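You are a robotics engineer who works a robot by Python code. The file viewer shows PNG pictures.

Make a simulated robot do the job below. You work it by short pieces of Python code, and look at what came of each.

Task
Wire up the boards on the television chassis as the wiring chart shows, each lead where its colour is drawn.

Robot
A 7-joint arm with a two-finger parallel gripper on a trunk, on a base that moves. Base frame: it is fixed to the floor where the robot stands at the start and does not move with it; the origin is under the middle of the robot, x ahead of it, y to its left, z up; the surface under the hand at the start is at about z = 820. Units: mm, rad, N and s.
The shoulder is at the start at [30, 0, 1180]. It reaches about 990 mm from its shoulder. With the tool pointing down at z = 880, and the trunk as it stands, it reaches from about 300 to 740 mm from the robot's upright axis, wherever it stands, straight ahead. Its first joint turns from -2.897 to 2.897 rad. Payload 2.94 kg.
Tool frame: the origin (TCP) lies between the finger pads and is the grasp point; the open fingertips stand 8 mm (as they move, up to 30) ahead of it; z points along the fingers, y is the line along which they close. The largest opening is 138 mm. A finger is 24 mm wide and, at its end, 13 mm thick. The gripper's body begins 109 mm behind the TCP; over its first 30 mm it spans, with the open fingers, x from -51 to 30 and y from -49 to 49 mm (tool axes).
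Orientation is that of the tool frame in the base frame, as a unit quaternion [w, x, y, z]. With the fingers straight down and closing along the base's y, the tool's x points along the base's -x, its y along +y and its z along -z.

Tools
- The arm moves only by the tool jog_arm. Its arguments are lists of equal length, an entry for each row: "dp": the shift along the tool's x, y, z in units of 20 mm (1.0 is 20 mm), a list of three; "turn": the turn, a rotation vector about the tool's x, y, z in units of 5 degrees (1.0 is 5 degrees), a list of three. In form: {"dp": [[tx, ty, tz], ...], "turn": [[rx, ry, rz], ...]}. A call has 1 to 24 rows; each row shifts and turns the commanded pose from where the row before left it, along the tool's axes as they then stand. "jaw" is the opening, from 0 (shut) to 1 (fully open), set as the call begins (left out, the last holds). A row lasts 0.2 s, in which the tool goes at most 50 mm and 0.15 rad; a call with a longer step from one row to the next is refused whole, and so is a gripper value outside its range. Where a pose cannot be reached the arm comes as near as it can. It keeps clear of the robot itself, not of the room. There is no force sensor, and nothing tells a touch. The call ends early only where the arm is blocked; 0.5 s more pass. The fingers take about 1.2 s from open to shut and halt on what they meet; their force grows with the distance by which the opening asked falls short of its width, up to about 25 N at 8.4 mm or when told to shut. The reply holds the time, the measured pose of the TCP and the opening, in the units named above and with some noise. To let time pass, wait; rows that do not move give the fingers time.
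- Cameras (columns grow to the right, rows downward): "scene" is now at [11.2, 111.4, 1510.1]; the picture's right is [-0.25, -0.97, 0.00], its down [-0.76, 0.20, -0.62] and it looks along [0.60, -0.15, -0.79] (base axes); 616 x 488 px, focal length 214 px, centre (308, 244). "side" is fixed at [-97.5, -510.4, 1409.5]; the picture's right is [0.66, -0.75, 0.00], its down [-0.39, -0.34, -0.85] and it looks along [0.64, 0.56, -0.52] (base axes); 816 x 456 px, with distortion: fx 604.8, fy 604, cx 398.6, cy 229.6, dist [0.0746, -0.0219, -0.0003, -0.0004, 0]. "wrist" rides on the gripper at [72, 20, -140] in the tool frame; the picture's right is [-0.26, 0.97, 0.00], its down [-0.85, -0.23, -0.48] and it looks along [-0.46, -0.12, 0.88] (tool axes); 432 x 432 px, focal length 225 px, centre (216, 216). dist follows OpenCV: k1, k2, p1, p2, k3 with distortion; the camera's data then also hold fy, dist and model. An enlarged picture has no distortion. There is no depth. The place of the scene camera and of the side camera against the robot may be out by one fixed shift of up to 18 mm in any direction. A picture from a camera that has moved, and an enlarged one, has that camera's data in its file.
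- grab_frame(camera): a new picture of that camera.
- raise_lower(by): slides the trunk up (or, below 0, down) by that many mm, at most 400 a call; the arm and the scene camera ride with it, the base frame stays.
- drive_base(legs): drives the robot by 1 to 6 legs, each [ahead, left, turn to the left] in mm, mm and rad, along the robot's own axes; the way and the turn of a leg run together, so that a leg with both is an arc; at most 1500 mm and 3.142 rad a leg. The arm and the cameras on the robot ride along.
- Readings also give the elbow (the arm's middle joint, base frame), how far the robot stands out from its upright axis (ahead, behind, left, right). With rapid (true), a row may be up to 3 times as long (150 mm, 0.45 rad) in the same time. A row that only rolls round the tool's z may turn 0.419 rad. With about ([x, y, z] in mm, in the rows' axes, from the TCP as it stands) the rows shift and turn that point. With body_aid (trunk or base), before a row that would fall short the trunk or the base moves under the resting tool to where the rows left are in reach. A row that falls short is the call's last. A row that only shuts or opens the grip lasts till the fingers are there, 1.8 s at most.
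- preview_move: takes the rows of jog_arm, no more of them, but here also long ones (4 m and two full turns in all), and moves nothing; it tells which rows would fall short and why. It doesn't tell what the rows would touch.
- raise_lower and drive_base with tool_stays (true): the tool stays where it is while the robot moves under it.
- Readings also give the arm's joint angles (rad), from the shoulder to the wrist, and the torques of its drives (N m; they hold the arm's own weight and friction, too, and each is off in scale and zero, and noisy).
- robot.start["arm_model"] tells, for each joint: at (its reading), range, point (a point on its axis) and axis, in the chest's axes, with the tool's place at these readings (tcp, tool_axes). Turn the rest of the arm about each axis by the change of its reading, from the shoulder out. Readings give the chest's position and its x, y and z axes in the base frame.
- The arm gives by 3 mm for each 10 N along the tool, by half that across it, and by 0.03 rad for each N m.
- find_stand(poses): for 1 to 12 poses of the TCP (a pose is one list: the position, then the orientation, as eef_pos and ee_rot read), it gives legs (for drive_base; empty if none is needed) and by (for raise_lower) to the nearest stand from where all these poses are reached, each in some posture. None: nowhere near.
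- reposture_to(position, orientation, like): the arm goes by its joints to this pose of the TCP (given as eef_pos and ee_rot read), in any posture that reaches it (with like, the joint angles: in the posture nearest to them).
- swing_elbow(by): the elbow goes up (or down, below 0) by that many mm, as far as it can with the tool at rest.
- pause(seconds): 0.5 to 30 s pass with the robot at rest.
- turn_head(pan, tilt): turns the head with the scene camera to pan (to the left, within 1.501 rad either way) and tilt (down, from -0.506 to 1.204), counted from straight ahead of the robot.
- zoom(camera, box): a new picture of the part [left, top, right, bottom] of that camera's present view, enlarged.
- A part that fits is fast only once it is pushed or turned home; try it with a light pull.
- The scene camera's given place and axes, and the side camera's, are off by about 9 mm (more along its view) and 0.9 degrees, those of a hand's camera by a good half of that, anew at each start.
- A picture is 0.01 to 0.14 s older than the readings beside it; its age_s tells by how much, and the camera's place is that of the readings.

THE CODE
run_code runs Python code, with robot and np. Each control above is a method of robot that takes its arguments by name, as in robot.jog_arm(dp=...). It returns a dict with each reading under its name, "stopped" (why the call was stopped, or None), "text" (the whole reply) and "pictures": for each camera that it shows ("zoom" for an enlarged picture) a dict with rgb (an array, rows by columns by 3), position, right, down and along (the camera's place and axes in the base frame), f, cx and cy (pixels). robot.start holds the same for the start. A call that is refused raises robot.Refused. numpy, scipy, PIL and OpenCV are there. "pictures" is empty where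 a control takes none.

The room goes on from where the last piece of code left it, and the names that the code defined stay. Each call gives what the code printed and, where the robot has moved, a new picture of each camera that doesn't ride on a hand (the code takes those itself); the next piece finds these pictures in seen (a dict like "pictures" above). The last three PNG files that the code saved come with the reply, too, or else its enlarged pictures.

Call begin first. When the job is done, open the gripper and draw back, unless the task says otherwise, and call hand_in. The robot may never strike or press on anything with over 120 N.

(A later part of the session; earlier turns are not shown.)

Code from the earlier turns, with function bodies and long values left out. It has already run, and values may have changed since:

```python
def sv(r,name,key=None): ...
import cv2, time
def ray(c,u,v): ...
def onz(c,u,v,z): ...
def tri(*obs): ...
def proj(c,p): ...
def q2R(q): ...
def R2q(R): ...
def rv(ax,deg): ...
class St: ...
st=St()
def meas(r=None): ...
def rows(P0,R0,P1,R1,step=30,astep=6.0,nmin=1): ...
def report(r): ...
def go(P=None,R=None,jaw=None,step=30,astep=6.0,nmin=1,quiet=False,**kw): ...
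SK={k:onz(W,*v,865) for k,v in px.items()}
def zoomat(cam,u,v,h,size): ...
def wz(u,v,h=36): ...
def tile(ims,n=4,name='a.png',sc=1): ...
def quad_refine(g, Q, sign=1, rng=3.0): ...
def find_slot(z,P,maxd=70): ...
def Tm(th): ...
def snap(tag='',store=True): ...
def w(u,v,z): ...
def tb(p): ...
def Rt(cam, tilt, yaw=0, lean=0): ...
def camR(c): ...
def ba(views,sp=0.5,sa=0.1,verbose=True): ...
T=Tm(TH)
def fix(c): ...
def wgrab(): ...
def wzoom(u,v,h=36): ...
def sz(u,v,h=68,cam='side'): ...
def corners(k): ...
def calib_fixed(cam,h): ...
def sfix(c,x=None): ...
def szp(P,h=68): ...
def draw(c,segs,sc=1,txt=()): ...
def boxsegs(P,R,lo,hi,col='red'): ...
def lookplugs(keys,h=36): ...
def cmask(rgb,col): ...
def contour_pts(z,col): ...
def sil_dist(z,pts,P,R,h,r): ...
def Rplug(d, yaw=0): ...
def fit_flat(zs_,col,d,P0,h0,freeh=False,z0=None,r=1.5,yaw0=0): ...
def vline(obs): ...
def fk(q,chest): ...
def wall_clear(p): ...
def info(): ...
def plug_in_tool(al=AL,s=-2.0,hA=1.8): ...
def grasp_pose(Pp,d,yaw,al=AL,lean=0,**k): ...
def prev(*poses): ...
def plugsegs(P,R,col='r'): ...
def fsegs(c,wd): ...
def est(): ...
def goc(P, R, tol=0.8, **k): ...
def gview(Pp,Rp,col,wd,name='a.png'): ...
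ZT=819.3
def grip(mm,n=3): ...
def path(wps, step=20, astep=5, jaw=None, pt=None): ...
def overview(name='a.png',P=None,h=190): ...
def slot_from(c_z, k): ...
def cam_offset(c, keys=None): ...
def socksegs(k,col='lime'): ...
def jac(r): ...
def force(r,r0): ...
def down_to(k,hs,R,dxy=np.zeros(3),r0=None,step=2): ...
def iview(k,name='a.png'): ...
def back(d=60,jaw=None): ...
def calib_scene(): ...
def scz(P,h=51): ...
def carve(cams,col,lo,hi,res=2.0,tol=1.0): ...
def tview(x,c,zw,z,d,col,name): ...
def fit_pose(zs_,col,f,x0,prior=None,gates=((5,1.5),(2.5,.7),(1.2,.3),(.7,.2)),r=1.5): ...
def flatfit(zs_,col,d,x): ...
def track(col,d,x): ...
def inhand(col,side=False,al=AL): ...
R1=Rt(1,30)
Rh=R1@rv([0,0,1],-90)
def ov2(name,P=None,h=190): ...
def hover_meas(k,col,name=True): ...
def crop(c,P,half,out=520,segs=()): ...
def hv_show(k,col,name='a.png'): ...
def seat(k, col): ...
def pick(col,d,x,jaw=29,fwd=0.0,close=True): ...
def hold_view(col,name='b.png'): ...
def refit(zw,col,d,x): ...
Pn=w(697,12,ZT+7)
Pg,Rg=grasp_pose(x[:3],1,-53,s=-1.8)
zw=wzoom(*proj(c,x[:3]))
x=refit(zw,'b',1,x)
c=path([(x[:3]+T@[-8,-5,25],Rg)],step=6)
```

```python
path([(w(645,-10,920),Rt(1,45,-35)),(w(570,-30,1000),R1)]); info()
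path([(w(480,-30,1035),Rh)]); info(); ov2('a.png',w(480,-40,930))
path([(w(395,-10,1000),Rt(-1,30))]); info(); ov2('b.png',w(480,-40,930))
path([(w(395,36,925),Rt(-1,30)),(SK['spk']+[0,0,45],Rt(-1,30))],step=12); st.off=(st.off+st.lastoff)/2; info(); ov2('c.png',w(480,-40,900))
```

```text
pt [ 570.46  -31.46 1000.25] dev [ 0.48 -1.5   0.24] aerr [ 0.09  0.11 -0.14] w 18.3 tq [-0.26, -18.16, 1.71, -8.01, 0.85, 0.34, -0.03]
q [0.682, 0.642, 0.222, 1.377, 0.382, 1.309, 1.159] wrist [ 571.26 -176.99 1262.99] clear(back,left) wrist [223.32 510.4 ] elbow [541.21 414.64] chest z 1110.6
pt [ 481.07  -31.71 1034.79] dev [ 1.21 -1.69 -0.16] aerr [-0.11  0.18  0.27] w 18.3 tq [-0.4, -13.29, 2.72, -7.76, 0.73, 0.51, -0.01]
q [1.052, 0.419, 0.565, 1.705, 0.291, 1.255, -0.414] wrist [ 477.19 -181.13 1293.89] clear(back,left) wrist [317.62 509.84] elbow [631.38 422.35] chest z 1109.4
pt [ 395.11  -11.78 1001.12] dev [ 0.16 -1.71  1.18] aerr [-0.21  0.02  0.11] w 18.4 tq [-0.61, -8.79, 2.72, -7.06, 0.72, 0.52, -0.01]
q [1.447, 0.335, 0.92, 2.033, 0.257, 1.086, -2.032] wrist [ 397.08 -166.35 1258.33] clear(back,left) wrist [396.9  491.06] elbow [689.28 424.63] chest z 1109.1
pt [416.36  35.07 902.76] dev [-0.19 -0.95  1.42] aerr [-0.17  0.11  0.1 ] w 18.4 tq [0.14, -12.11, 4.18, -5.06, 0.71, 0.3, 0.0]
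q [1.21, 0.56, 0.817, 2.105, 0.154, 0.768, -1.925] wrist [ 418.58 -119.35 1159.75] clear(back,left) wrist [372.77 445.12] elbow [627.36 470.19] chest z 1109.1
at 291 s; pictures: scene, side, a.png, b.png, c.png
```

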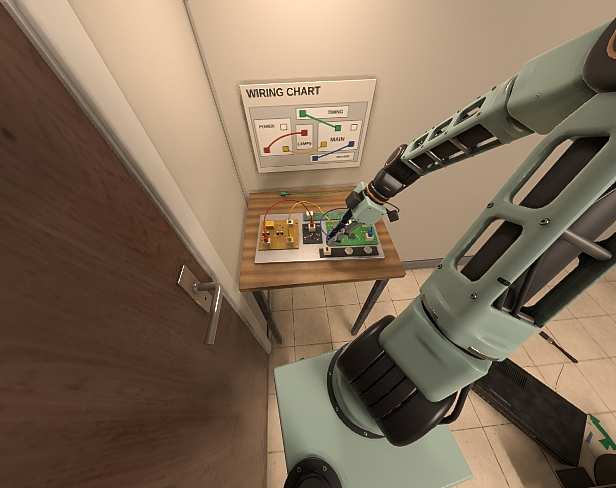

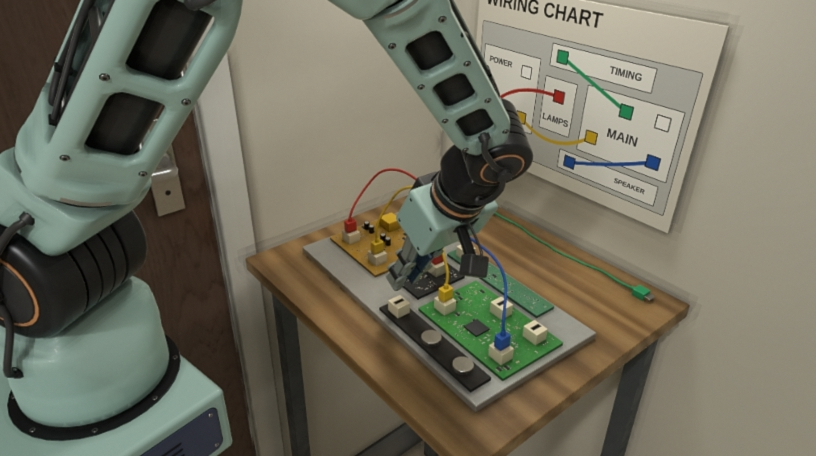

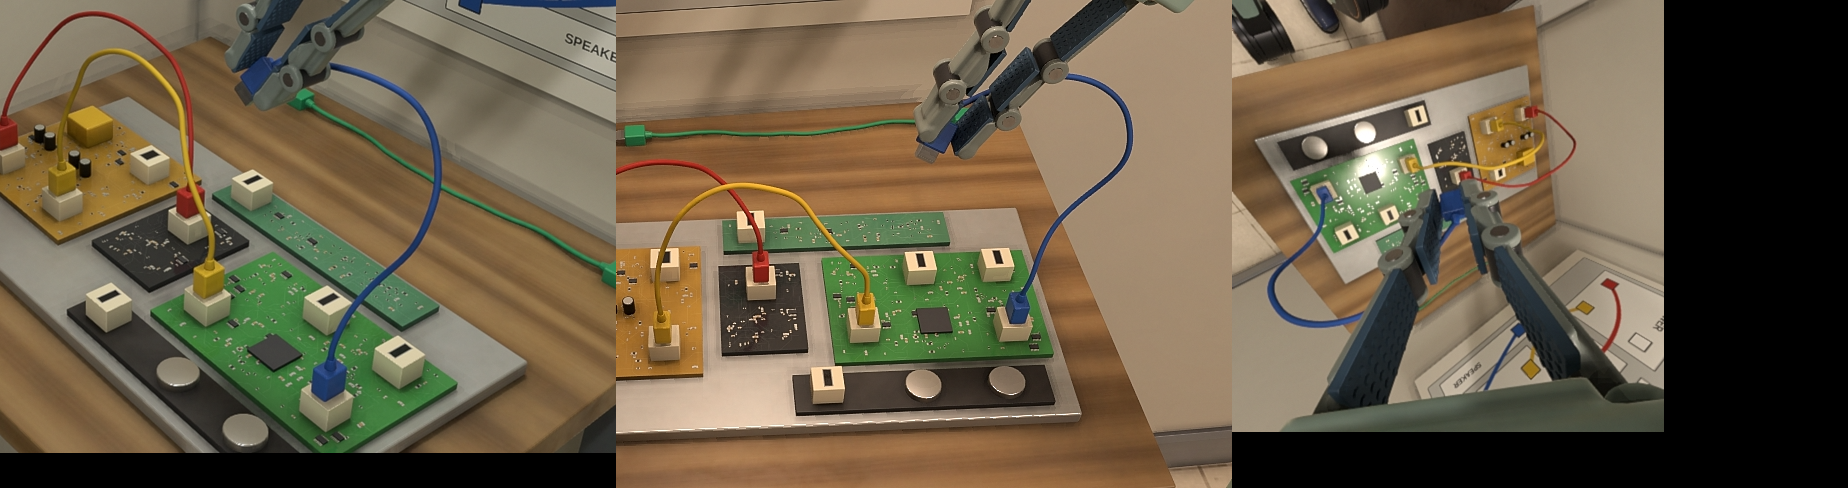

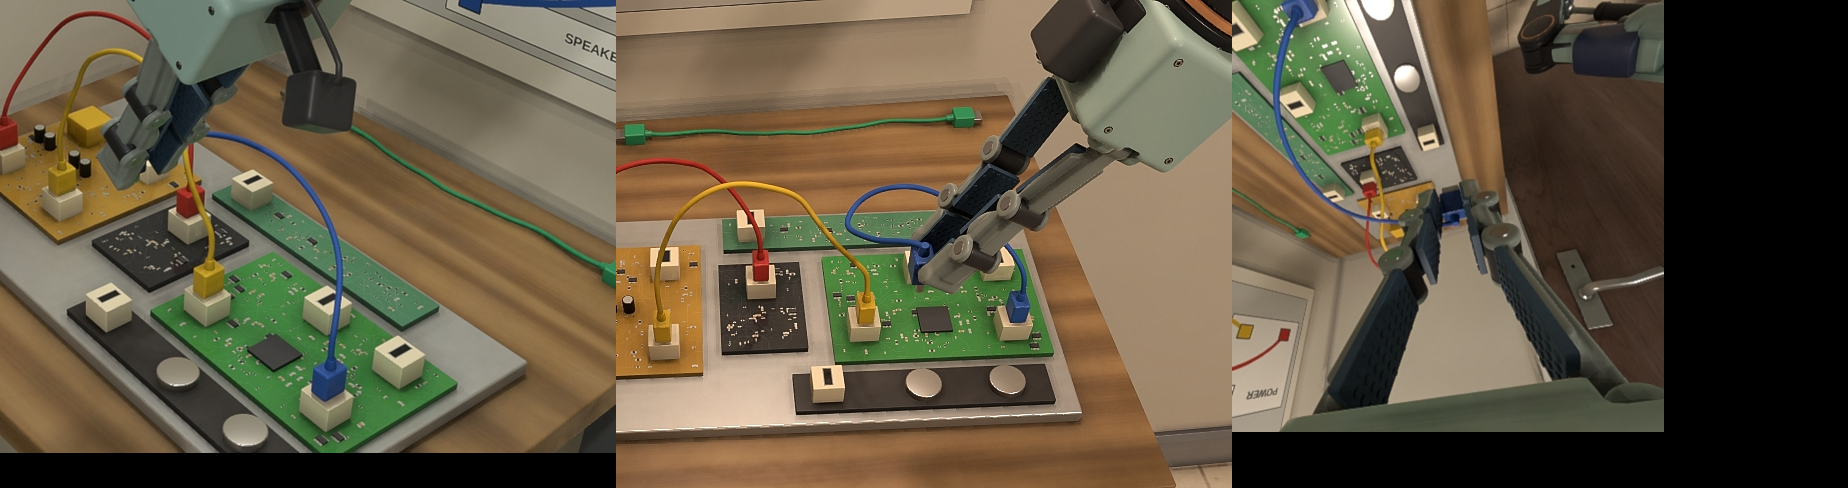

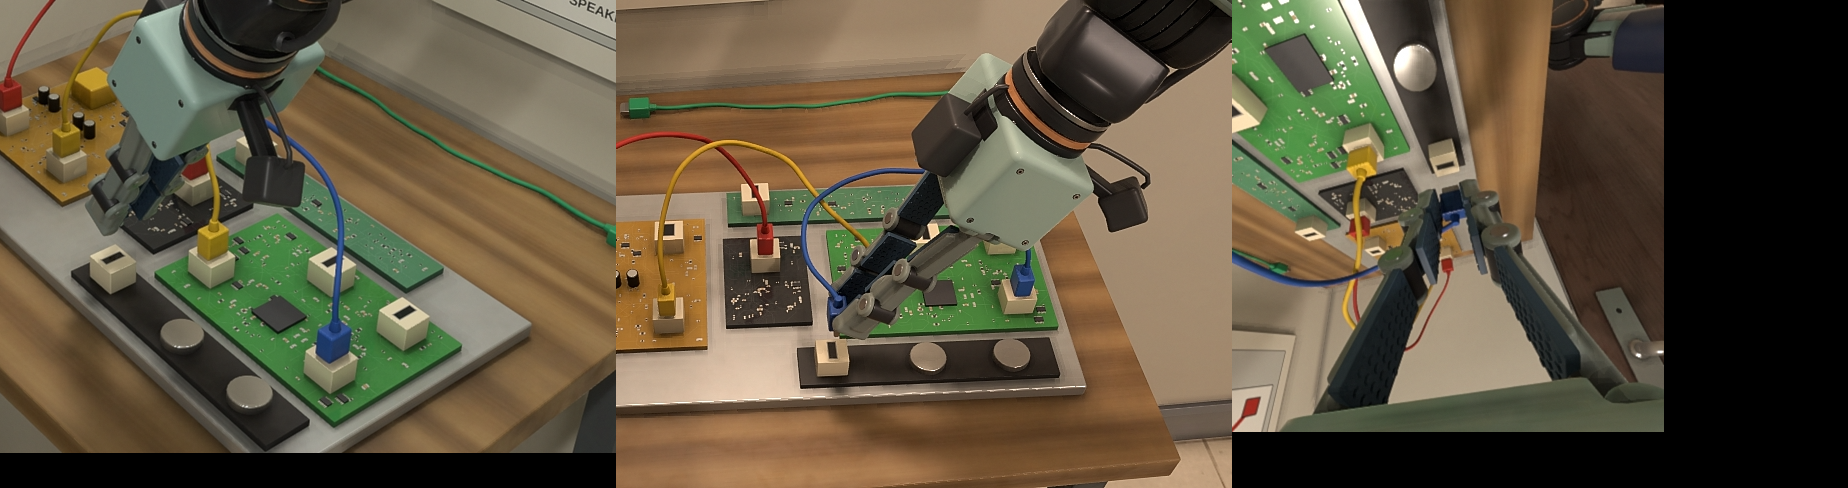

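```python
def find_slot(z,P,maxd=70):
    g=z['rgb'].astype(float).mean(2); pp=proj(z,P); dist=np.linalg.norm(P-z['position']); s=z['f']/dist
    for thr in (75,60,95):
        m=cv2.morphologyEx((z['rgb'].max(2)<thr).astype(np.uint8),cv2.MORPH_OPEN,np.ones((3,3),np.uint8))
        n,lab,stt,cen=cv2.connectedComponentsWithStats(m); best=None
        for i in range(1,n):
            A=stt[i,4]/s**2; d=np.linalg.norm(cen[i]-pp)
            if 20<A<200 and d<maxd and (best is None or d<best[0]): best=(d,(lab==i).astype(np.uint8))
        if best is None: continue
        cn=max(cv2.findContours(best[1],cv2.RETR_EXTERNAL,cv2.CHAIN_APPROX_NONE)[0],key=len)
        for e in (.03,.04,.02,.05,.015):
            ap=cv2.approxPolyDP(cv2.convexHull(cn),e*cv2.arcLength(cn,True),True)
            if len(ap)==4:break
        else: continue
        try: return quad_refine(g,quad_refine(g,ap[:,0].astype(float),rng=2.5),rng=2.0)+0.5
        except Exception: continue
path([(SK['spk']+[0,0,27],Rt(-1,30))],step=8)
hover_meas('spk','b')
```

```text
pt [416.88  35.25 883.4 ] dev [ 0.34 -0.75  0.08] aerr [-0.2   0.15  0.1 ] w 18.4 tq [-0.53, -12.29, 3.9, -4.76, 0.54, 0.27, 0.04]
sockets ['spk', 'timing'] shift [ 0.78 -0.82 -0.03] [-0.03 -0.04  0.01] res 1.5
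wrist fit [-0.51  0.16 -0.24 -0.24] [0.31] [207]
plug-socket [ 0.23 -1.07 27.3 ] axis [ -0.11  -0.23 -57.3 ] wide [-57.3   -0.11   0.11]
at 292 s; pictures: scene, side, a.png
```

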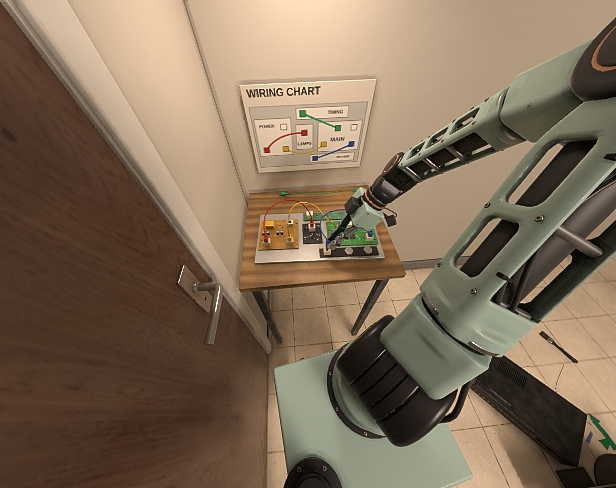

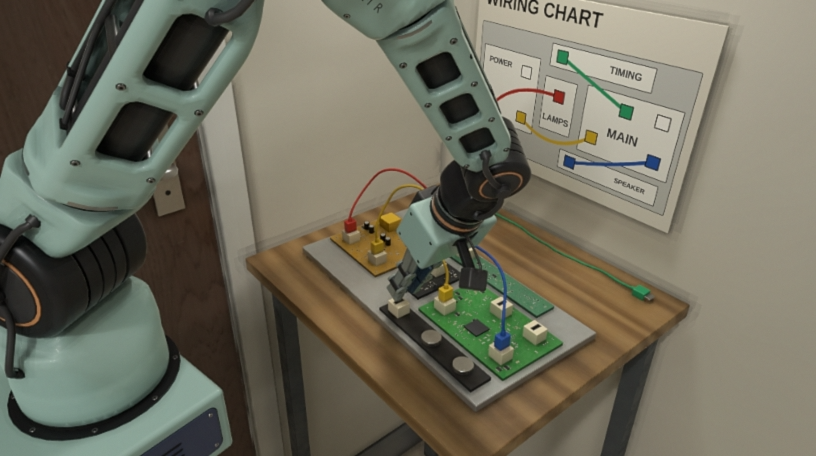

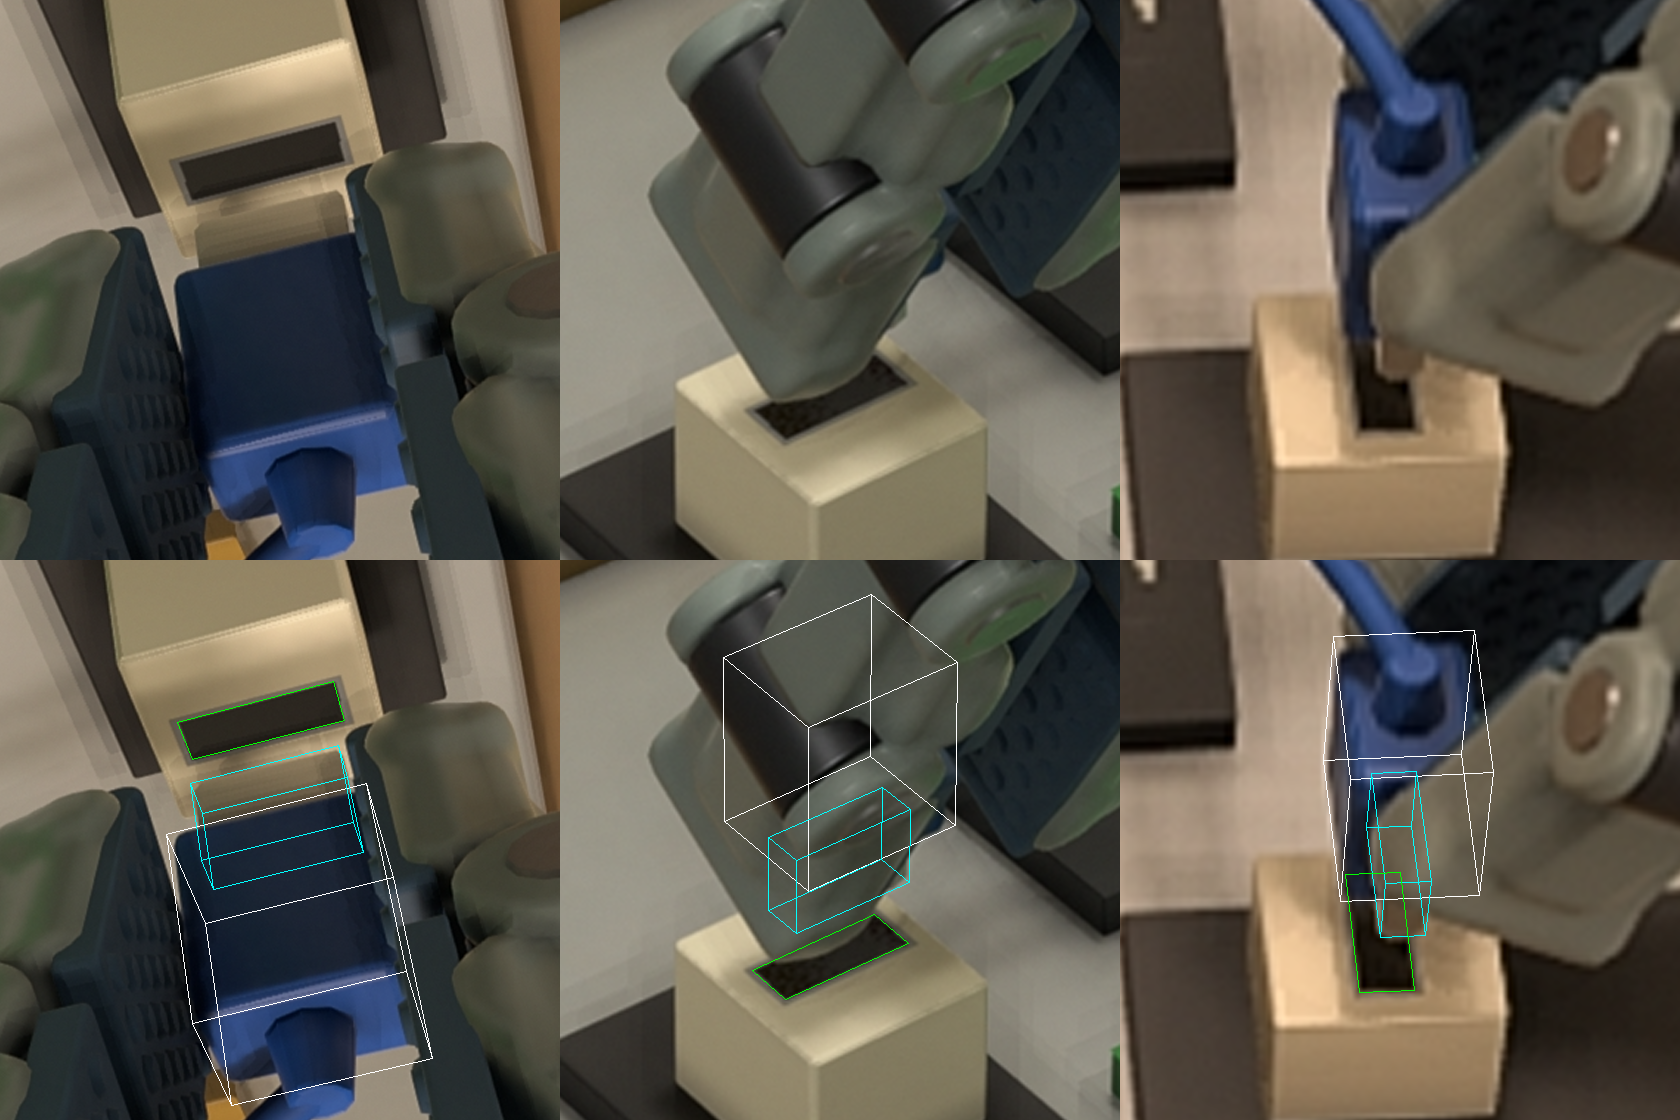

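```python
dxy=T@[-0.2,0.8,0]
r0,c=down_to('spk',[22,18,15,13],Rt(-1,30),dxy); iview('spk','a.png')
hnow=((c['Pt']+meas()[0])/2+c['Rt']@st.cp-SK['spk'])[2]
if hnow<17:
    r0,c=down_to('spk',[10,7,5,3],Rt(-1,30),dxy,r0=r0); iview('spk','b.png')
```

```text
h 22 pt [416.64  36.52 878.77] dev [ 0.27 -0.29  0.45] aerr [-0.2   0.06  0.11] w 18.4 tq [-0.53, -12.32, 4.25, -4.59, 0.65, 0.3, 0.04]
     above socket [ 0.01  0.44 22.38] F [0. 0. 0.]
h 18 pt [415.45  36.28 874.77] dev [-0.92 -0.55  0.43] aerr [-0.13  0.05  0.1 ] w 18.4 tq [-0.08, -11.26, 4.1, -4.13, 0.52, 0.47, -0.04]
     above socket [-1.17  0.2  18.38] F [0.72 0.04 0.88]
h 15 pt [417.09  36.6  874.45] dev [ 0.66 -0.31  3.04] aerr [ 0.08 -0.02 -0.  ] w 18.4 tq [-0.32, -10.78, 4.25, -3.07, 0.52, 0.3, -0.04]
     above socket [ 0.47  0.52 18.06] F [ 0.45 -1.87  4.62]
h 13 pt [417.02  35.23 872.13] dev [ 0.6  -1.74  2.66] aerr [ 0.23 -0.02  0.03] w 18.4 tq [0.31, -10.67, 2.91, -3.63, -0.02, 0.08, -0.03]
     above socket [ 0.4  -0.85 15.74] F [0.56 0.78 5.61]
h 10 pt [416.54  36.02 870.61] dev [ 0.06 -1.03  4.07] aerr [ 0.44 -0.11 -0.04] w 18.1 tq [0.14, -9.81, 2.16, -2.66, -0.47, 0.13, -0.04]
     above socket [-0.08 -0.07 14.22] F [1.45 0.77 9.3 ]
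h 7 pt [417.02  36.49 867.75] dev [ 0.57 -0.48  4.28] aerr [ 0.24 -0.08 -0.01] w 18.1 tq [-0.48, -10.22, 2.99, -3.43, -0.02, -0.15, -0.02]
     above socket [ 0.4   0.41 11.36] F [-0.2  -0.54  8.08]
h 5 pt [417.02  36.32 867.9 ] dev [ 0.48 -0.67  6.41] aerr [ 0.29 -0.25 -0.05] w 18.1 tq [-0.45, -9.02, 2.24, -1.66, -0.39, -0.13, -0.01]
     above socket [ 0.39  0.24 11.51] F [ 0.77 -1.69 13.74]
h 3 pt [416.76  36.14 867.6 ] dev [ 0.31 -0.96  8.02] aerr [ 0.57 -0.09  0.01] w 18.1 tq [-0.33, -8.14, 1.15, -2.05, -0.77, -0.79, 0.0]
     above socket [ 0.14  0.05 11.21] F [-0.6  -1.09 17.92]
at 296 s; pictures: scene, side, a.png, b.png
```

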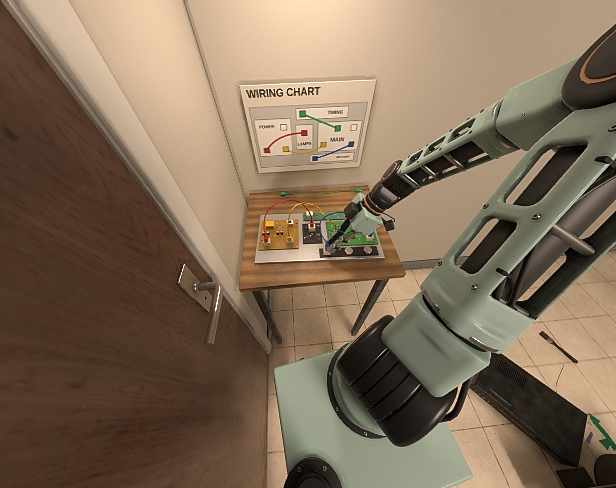

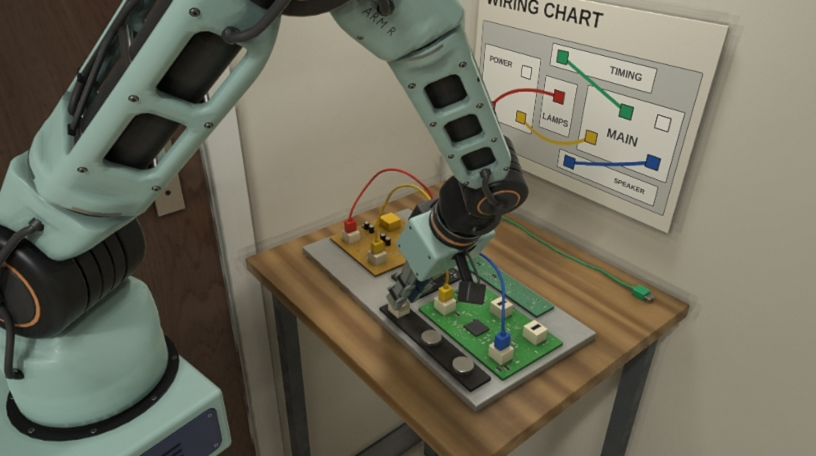

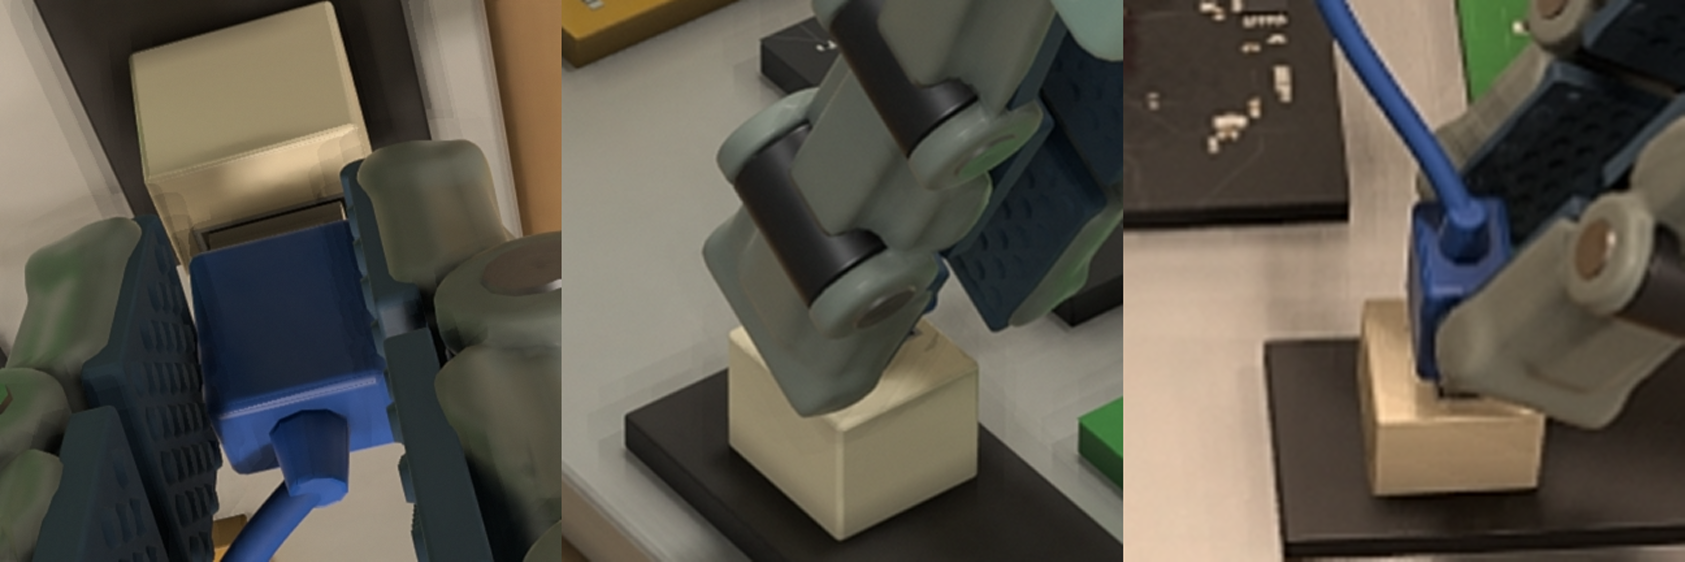

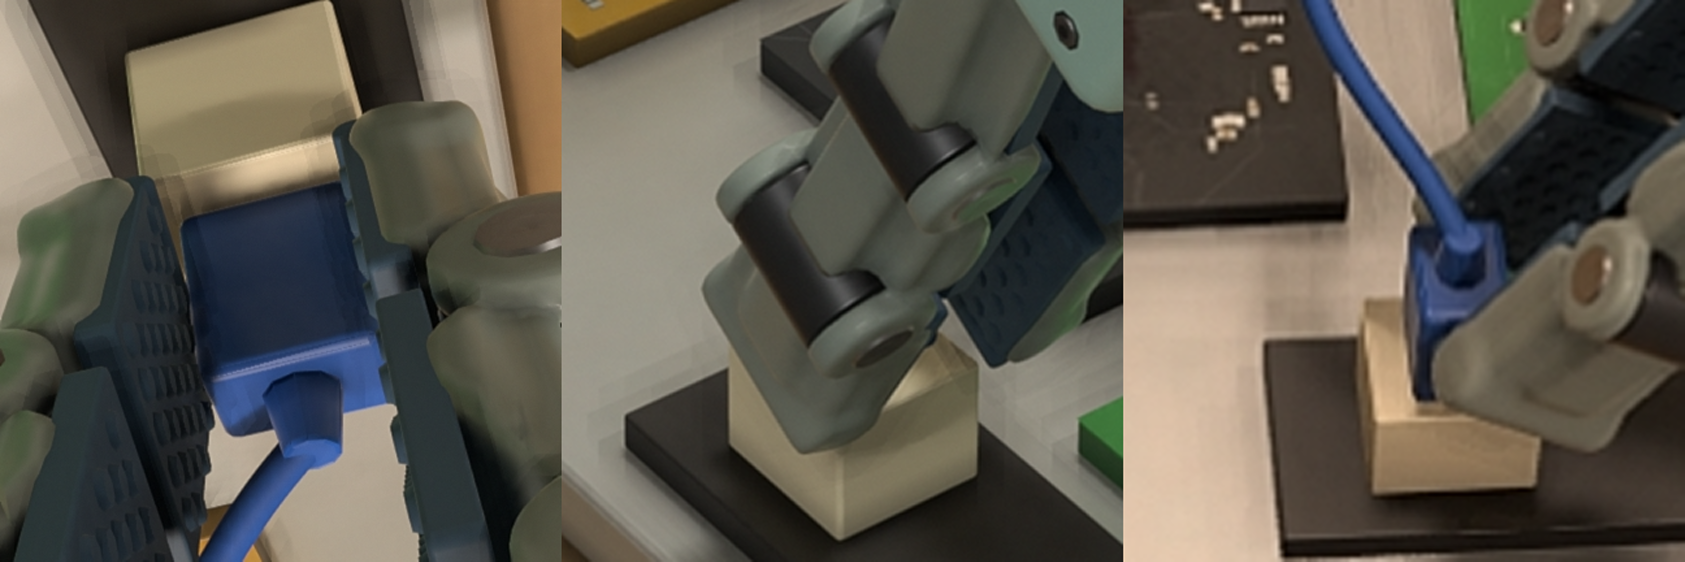

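```python
r0,c=down_to('spk',[2,8,12.5,11],Rt(-1,30),dxy,r0=r0)
grip(28,4); back(35)
path([(w(385,0,935),Rt(-1,30)),(w(375,-40,1010),Rt(-1,20)),(w(400,-260,1080),Rt(-1,0))],step=15); info()
ov2('b.png',w(520,40,900),210)
tile([seat('powL','r'),seat('lamps','r'),seat('powR','y'),seat('mainLL','y'),seat('spk','b'),seat('mainLR','b')],3,'c.png')
```

```text
h 2 pt [416.93  36.35 868.01] dev [ 0.49 -0.79  9.38] aerr [ 0.71 -0.12  0.08] w 18.1 tq [-0.53, -7.48, 0.44, -1.76, -1.1, -1.01, -0.02]
     above socket [ 0.3   0.27 11.62] F [-0.77 -0.99 21.14]
h 8 pt [416.86  36.57 867.68] dev [ 0.41 -0.39  3.22] aerr [ 0.19 -0.11  0.03] w 18.1 tq [-0.9, -11.97, 3.87, -3.87, 0.31, -0.08, 0.08]
     above socket [ 0.24  0.48 11.29] F [-0.53 -0.84  4.86]
h 12.5 pt [416.52  36.18 867.95] dev [ 0.15 -0.65 -0.89] aerr [-0.14  0.09  0.05] w 18.1 tq [-0.24, -14.29, 5.16, -5.38, 1.03, 0.71, 0.04]
     above socket [-0.1   0.1  11.56] F [ 0.63  1.02 -6.53]
h 11 pt [416.58  36.17 867.94] dev [ 0.21 -0.63  0.62] aerr [-0.22  0.1   0.06] w 18.1 tq [-0.79, -12.88, 5.11, -5.38, 0.96, 0.58, 0.01]
     above socket [-0.04  0.09 11.55] F [ 0.07  0.18 -4.42]
width 27.9 None
pt [415.09  18.69 897.35] dev [-1.34 -0.7  -0.36] aerr [ 0.01 -0.04  0.01] w 27.9 tq [-0.16, -11.57, 4.09, -5.5, 0.59, 0.43, 0.0]
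pt [ 399.8  -260.78 1079.91] dev [-0.13 -0.85 -0.11] aerr [0.14 0.14 0.01] w 27.9 tq [-0.22, -12.33, 2.1, -7.95, -0.02, 0.0, -0.01]
q [1.449, 0.3, 0.742, 1.635, -0.208, 1.292, -2.028] wrist [ 401.75 -267.2  1381.4 ] clear(back,left) wrist [397.87 592.13] elbow [696.03 418.24] chest z 1110.4
powL centre above socket 10.92 [-0.13  0.08] [0.41] [109]
lamps centre above socket 10.63 [-0.09  0.08] [0.08] [86]
powR centre above socket 10.34 [ 0.01 -0.01] [0.14] [138]
mainLL centre above socket 10.45 [-0.05  0.06] [0.27] [163]
spk centre above socket 10.7 [-0.22  0.17] [0.17] [119]
mainLR centre above socket 10.84 [-0.07  0.08] [0.22] [113]
at 307 s; pictures: scene, side, b.png, c.png
```

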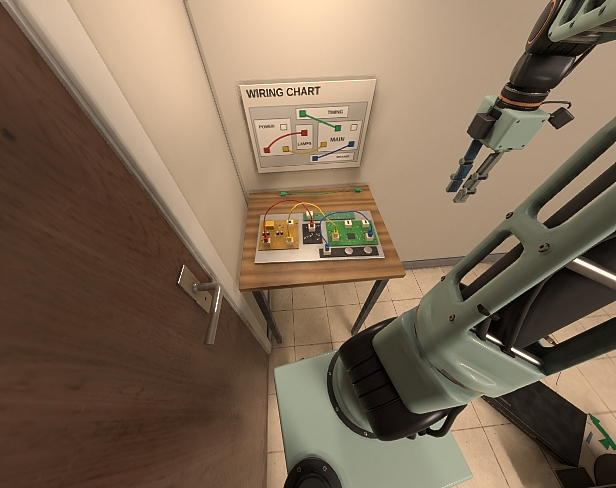

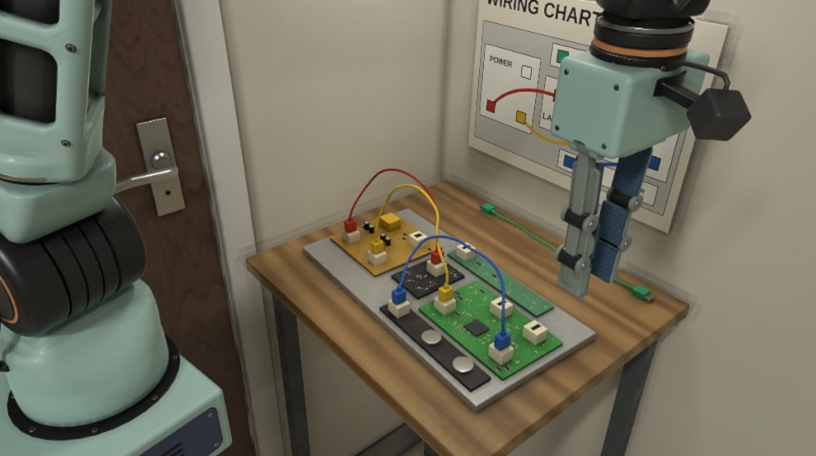

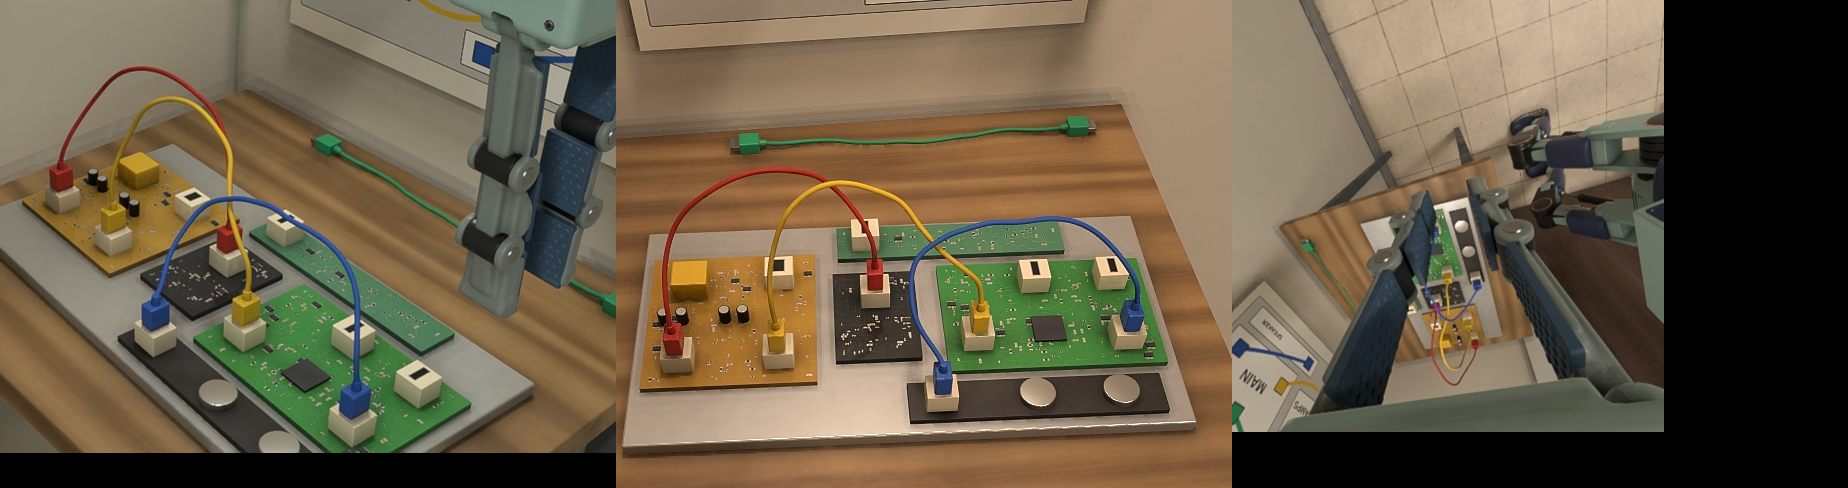

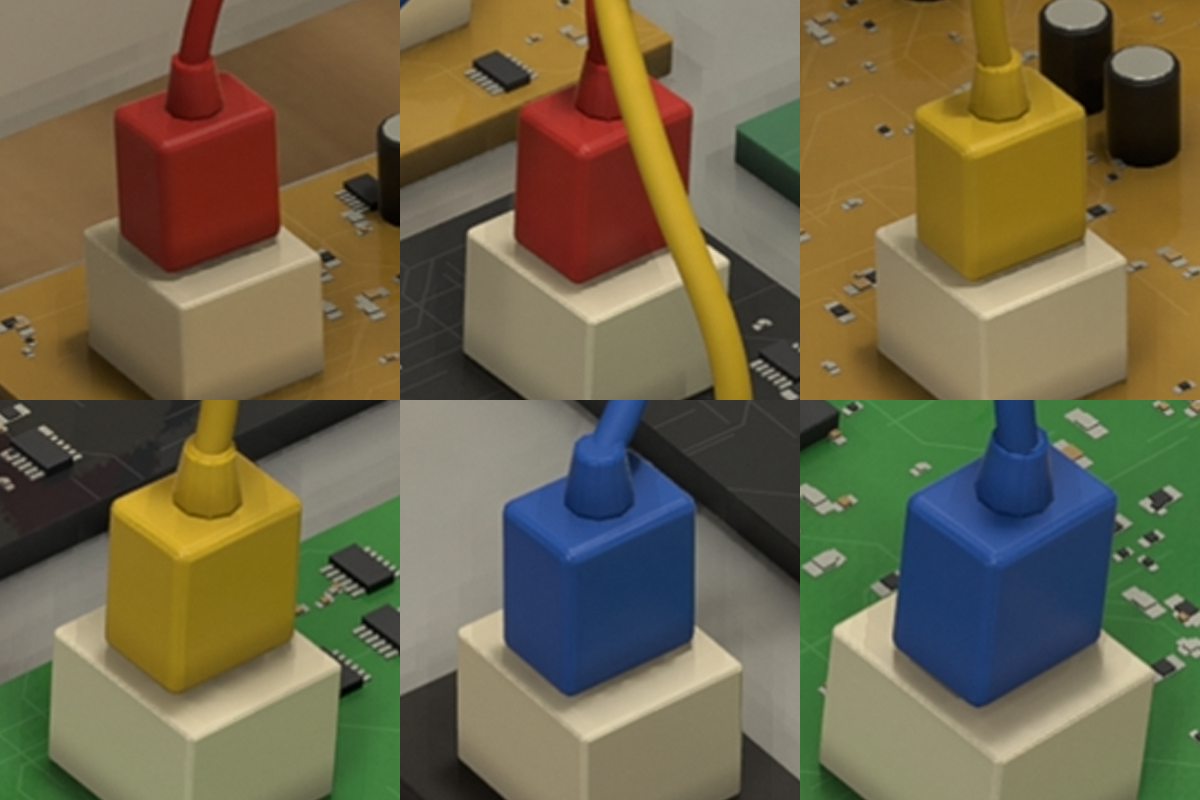

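```python
r=robot.swing_elbow(by=100); st.last=r; st.off=est()[0]-st.P; print(st.off)
go(w(640,-130,1090),Rt(-1,-10,10),jaw=32/138); info()
c=wgrab(); z1=szp(w(500,60,920),170); z2=scz(w(500,60,920),70)
def cm2(cams,col,lo,hi):
    cab=carve(cams,col,lo,hi,2.5,2.0)
    for v0 in range(int(lo[1]),int(hi[1]),20):
        m=cab[(cab[:,1]>=v0)&(cab[:,1]<v0+20)]
        if len(m): print(col,v0,len(m),np.percentile(m[:,0],[5,95]),np.percentile(m[:,2],[5,95]))
cm2([c,z1,z2],'b',[400,-140,885],[580,60,1020])
cm2([z1,z2],'r',[440,60,885],[600,260,1020])
xg=np.r_[w(756.9,-135,ZT+7),1.5]
zw=wzoom(*proj(c,xg[:3])); z=szp(xg[:3]); xg=flatfit([zw,z],'g',-1,xg)
tile([c['rgb'],draw(zw,plugsegs(xg[:3],Rplug(-1,xg[3]),'g')),z['rgb'][10:442,192:624]],3,'a.png',sc=1.3)
```

```text
[ 0.87 -1.37  2.75]
t 310.4 p [ 598.9 -263.4 1093.5] err [ 1.23 -0.16  3.5 ] aerr [ 0.1   0.43 -0.19] w 31.9 stop None
q [0.553, 0.737, 0.398, 0.953, -0.438, 1.47, -1.744] wrist [ 635.57  -83.05 1361.87] clear(back,left) wrist [153.74 419.68] elbow [504.26 387.5 ] chest z 1110.3
b -120 69 [467.5 480. ] [885. 920.]
b -80 7 [497.5  499.25] [943.25 949.25]
b -60 26 [492.5 497.5] [947.5 952.5]
b -40 63 [470. 495.] [950.  972.5]
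b -20 67 [472.5 492.5] [950.75 970.  ]
b 0 16 [490.  492.5] [945.   950.62]
b 20 24 [417.5 490. ] [885.  947.5]
b 40 2 [422.5 422.5] [885.12 887.38]
r 60 24 [505.38 520.  ] [885.   889.62]
r 80 6 [520.   524.38] [885.  887.5]
r 100 89 [476. 545.] [ 942.5 1015. ]
r 120 598 [477.5 547.5] [ 952.5 1015. ]
r 140 576 [497.5 557.5] [ 950.  1002.5]
r 160 657 [510. 575.] [935. 990.]
r 180 561 [502.5 595. ] [910.  982.5]
r 200 132 [502.5 595. ] [912.5 977.5]
r 220 282 [452.5 510. ] [885. 960.]
r 240 211 [465. 495.] [885. 930.]
plug [ 755.39 -134.35  826.3 ] yaw 2.8 [0.22, 0.12] [99, 72]
at 310 s; pictures: scene, side, a.png
```

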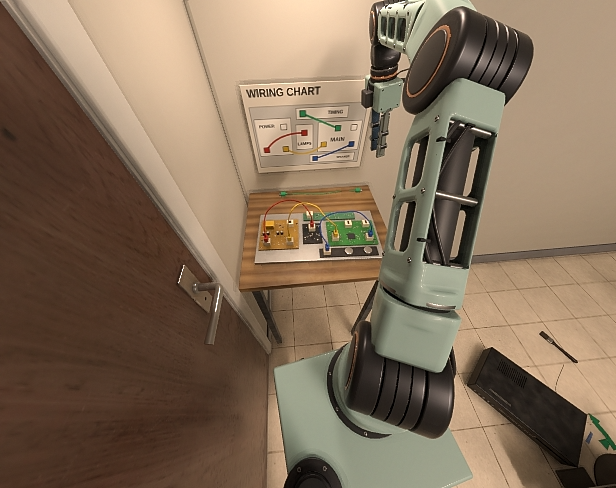

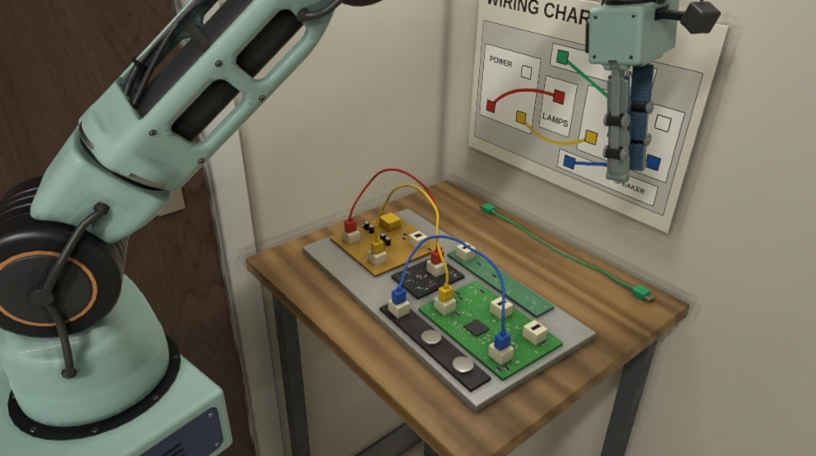

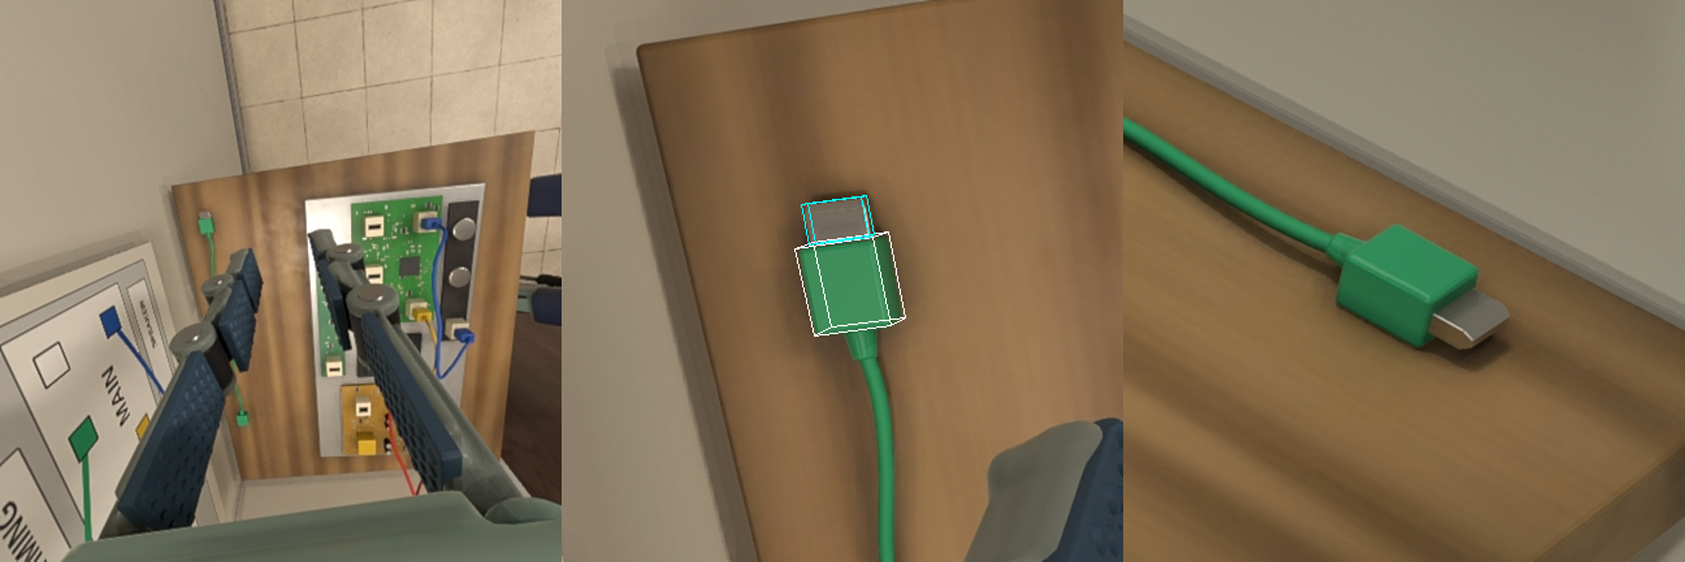

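```python
def hand_clear(P,R,wd=32):
    pts={'body':[(x_,y_,z_) for x_ in(-31,31) for y_ in(-50,50) for z_ in(-109,-175)],
         'cam':[(x_,y_,z_) for x_ in(60,97) for y_ in(0,40) for z_ in(-168,-125)],
         'tips':[(x_,y_,29) for x_ in(-12,12) for y_ in(-wd/2-13,wd/2+13)],
         'knuck':[(x_,y_,z_) for x_ in(-15,15) for y_ in(-wd/2-22,wd/2+22) for z_ in(-5,-50)]}
    return {k:np.array([wall_clear(P+R@np.array(p)) for p in v]).min(0).round(0).tolist() for k,v in pts.items()}
xg=np.r_[w(756,-134.5,ZT+7),2.5]
Pg,Rg=grasp_pose(xg[:3],-1,18,lean=4,s=-1.5,hA=3.3)
print(hand_clear(Pg,Rg),wall_clear(Pg+Rg@[0,0,-272]))
prev((w(690,-125,980),Rt(-1,-40,18,4)),(Pg+T@[-20,0,60],Rg),(Pg,Rg))
go(w(690,-125,980),Rt(-1,-40,18,4)); info()
c=goc(Pg+T@[-20,0,60],Rg); info()
c=goc(Pg+T@[-3,0,28],Rg,step=8); info()
x,c,zw,z=track('g',-1,xg); tview(x,c,zw,z,-1,'g','a.png')
```

```text
{'body': [20.0, 284.0], 'cam': [68.0, 348.0], 'tips': [7.0, 468.0], 'knuck': [6.0, 399.0]} [112.37 232.17]
3 every row is in reach
t 312.0 p [ 648.1 -269.3  982.5] err [ 0.52 -0.3   2.5 ] aerr [0.12 0.19 0.17] w 31.9 stop None
q [0.251, 0.78, 0.141, 1.337, -0.944, 0.998, -1.283] wrist [ 623.03   36.95 1192.02] clear(back,left) wrist [159.56 299.05] elbow [477.51 318.41] chest z 1110.3
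at [ 727.16 -114.69  907.6 ] err [-1.02  0.41  0.59] off [ 0.63 -0.94  3.04] aerr [ 0.    0.12 -0.15] w 31.9 stop None
q [0.033, 1.096, -0.037, 1.176, -1.225, 1.089, -0.925] wrist [ 646.83  107.19 1044.96] clear(back,left) wrist [131.83 230.  ] elbow [420.81 256.52] chest z 1110.4
at [ 745.62 -114.03  875.49] err [0.45 1.08 0.48] off [ 0.85 -0.41  3.28] aerr [ 0.2   0.09 -0.13] w 31.9 stop None
q [0.04, 1.21, -0.037, 1.037, -1.211, 1.093, -0.953] wrist [ 665.16  107.06 1013.17] clear(back,left) wrist [113.51 231.05] elbow [407.44 257.11] chest z 1110.4
plug [ 755.99 -134.71  826.3 ] yaw 2.3 [0.19] [261]
at 315 s; pictures: scene, side, a.png
```

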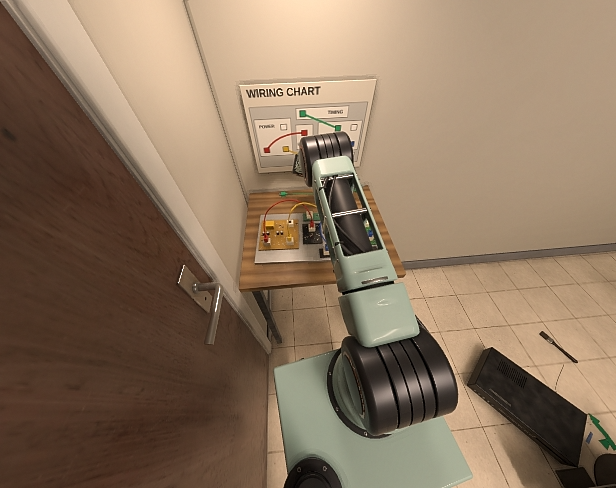

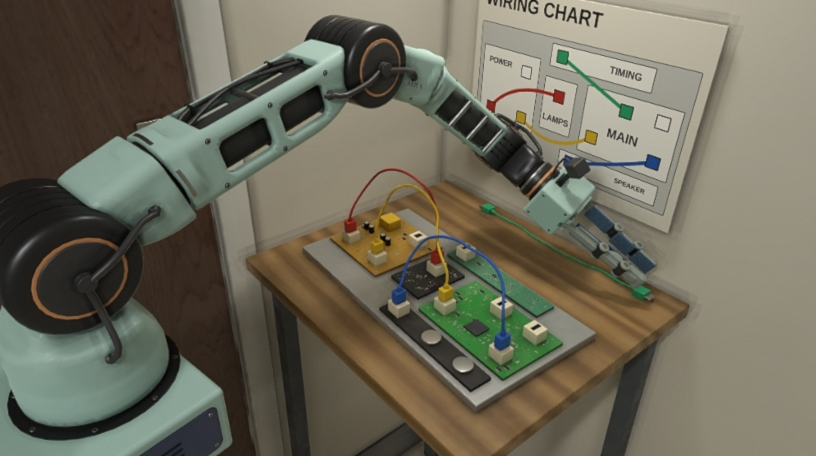

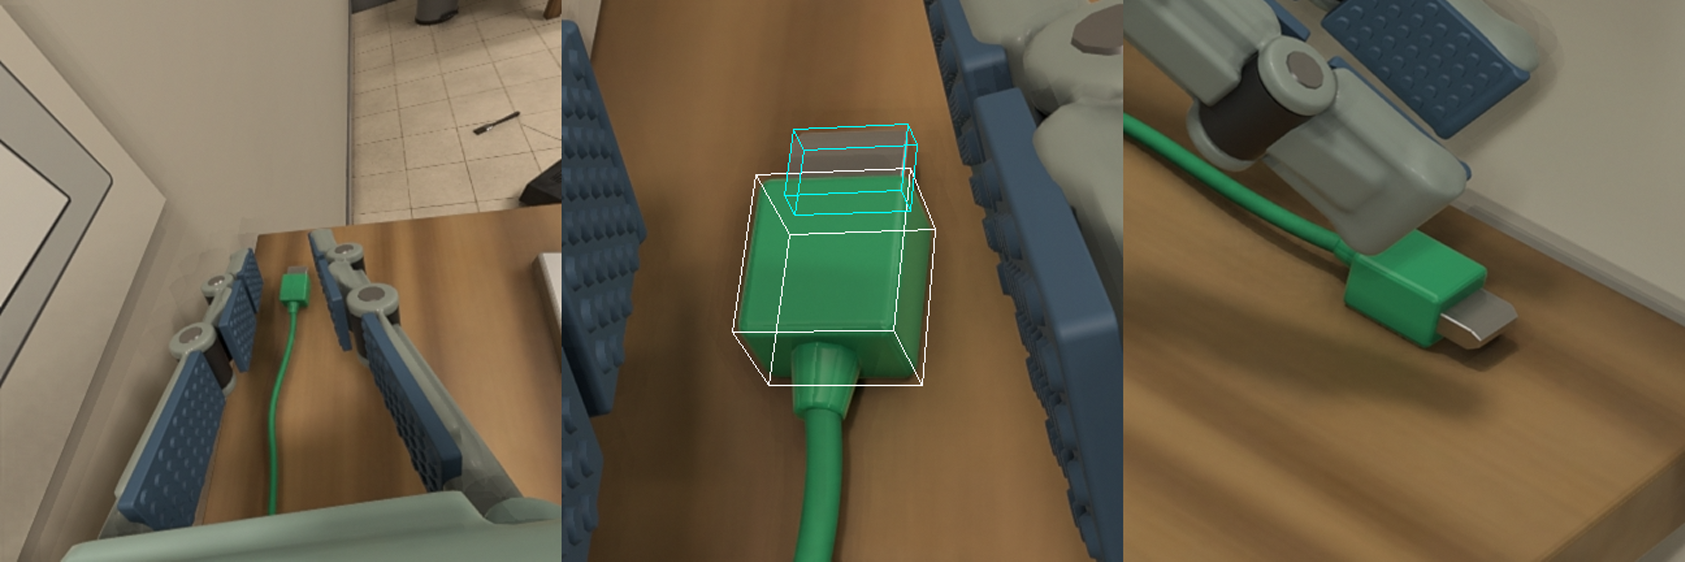

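```python
Pg=Pg+T@[-0.7,0,0]
c=goc(Pg+[0,0,12],Rg,step=6,jaw=30/138)
c=goc(Pg,Rg,step=4); print(st.last['joint torques']); zw=wzoom(*proj(c,xg[:3])); tview(x,c,zw,szp(xg[:3]),-1,'g','a.png')
grip(22);grip(17.5); grip(0); st.cp,st.Rp=plug_in_tool()
P0=st.P+st.off+st.R@st.cp
c=path([(P0+T@[-8,0,12],Rg),(P0+T@[-35,0,20],Rt(-1,-60,14))],step=6); hold_view('g','b.png'); info()
```

```text
at [ 745.99 -114.13  859.33] err [-1.48  0.97  0.32] off [0.11 0.08 3.45] aerr [ 0.2  -0.   -0.16] w 29.4 stop None
at [ 748.59 -114.87  847.73] err [1.11 0.23 0.72] off [0.67 0.2  3.81] aerr [ 0.23  0.07 -0.09] w 29.4 stop None
[-0.31, -23.6, -1.97, -7.71, -1.14, 0.8, 0.0]
width 21.9 None
width 18.8 None
width 18.8 None
pt [ 720.55 -135.05  846.45] dev [-0.43 -0.2  -1.68] aerr [0.07 0.07 0.28] w 18.8 tq [0.36, -22.89, -1.45, -7.43, -1.07, 1.01, -0.03]
q [0.026, 1.211, -0.037, 1.065, -1.164, 1.166, -0.97] wrist [ 658.32  114.71 1004.37] clear(back,left) wrist [119.92 223.05] elbow [407.84 252.23] chest z 1110.4
at 322 s; pictures: scene, side, a.png, b.png
```

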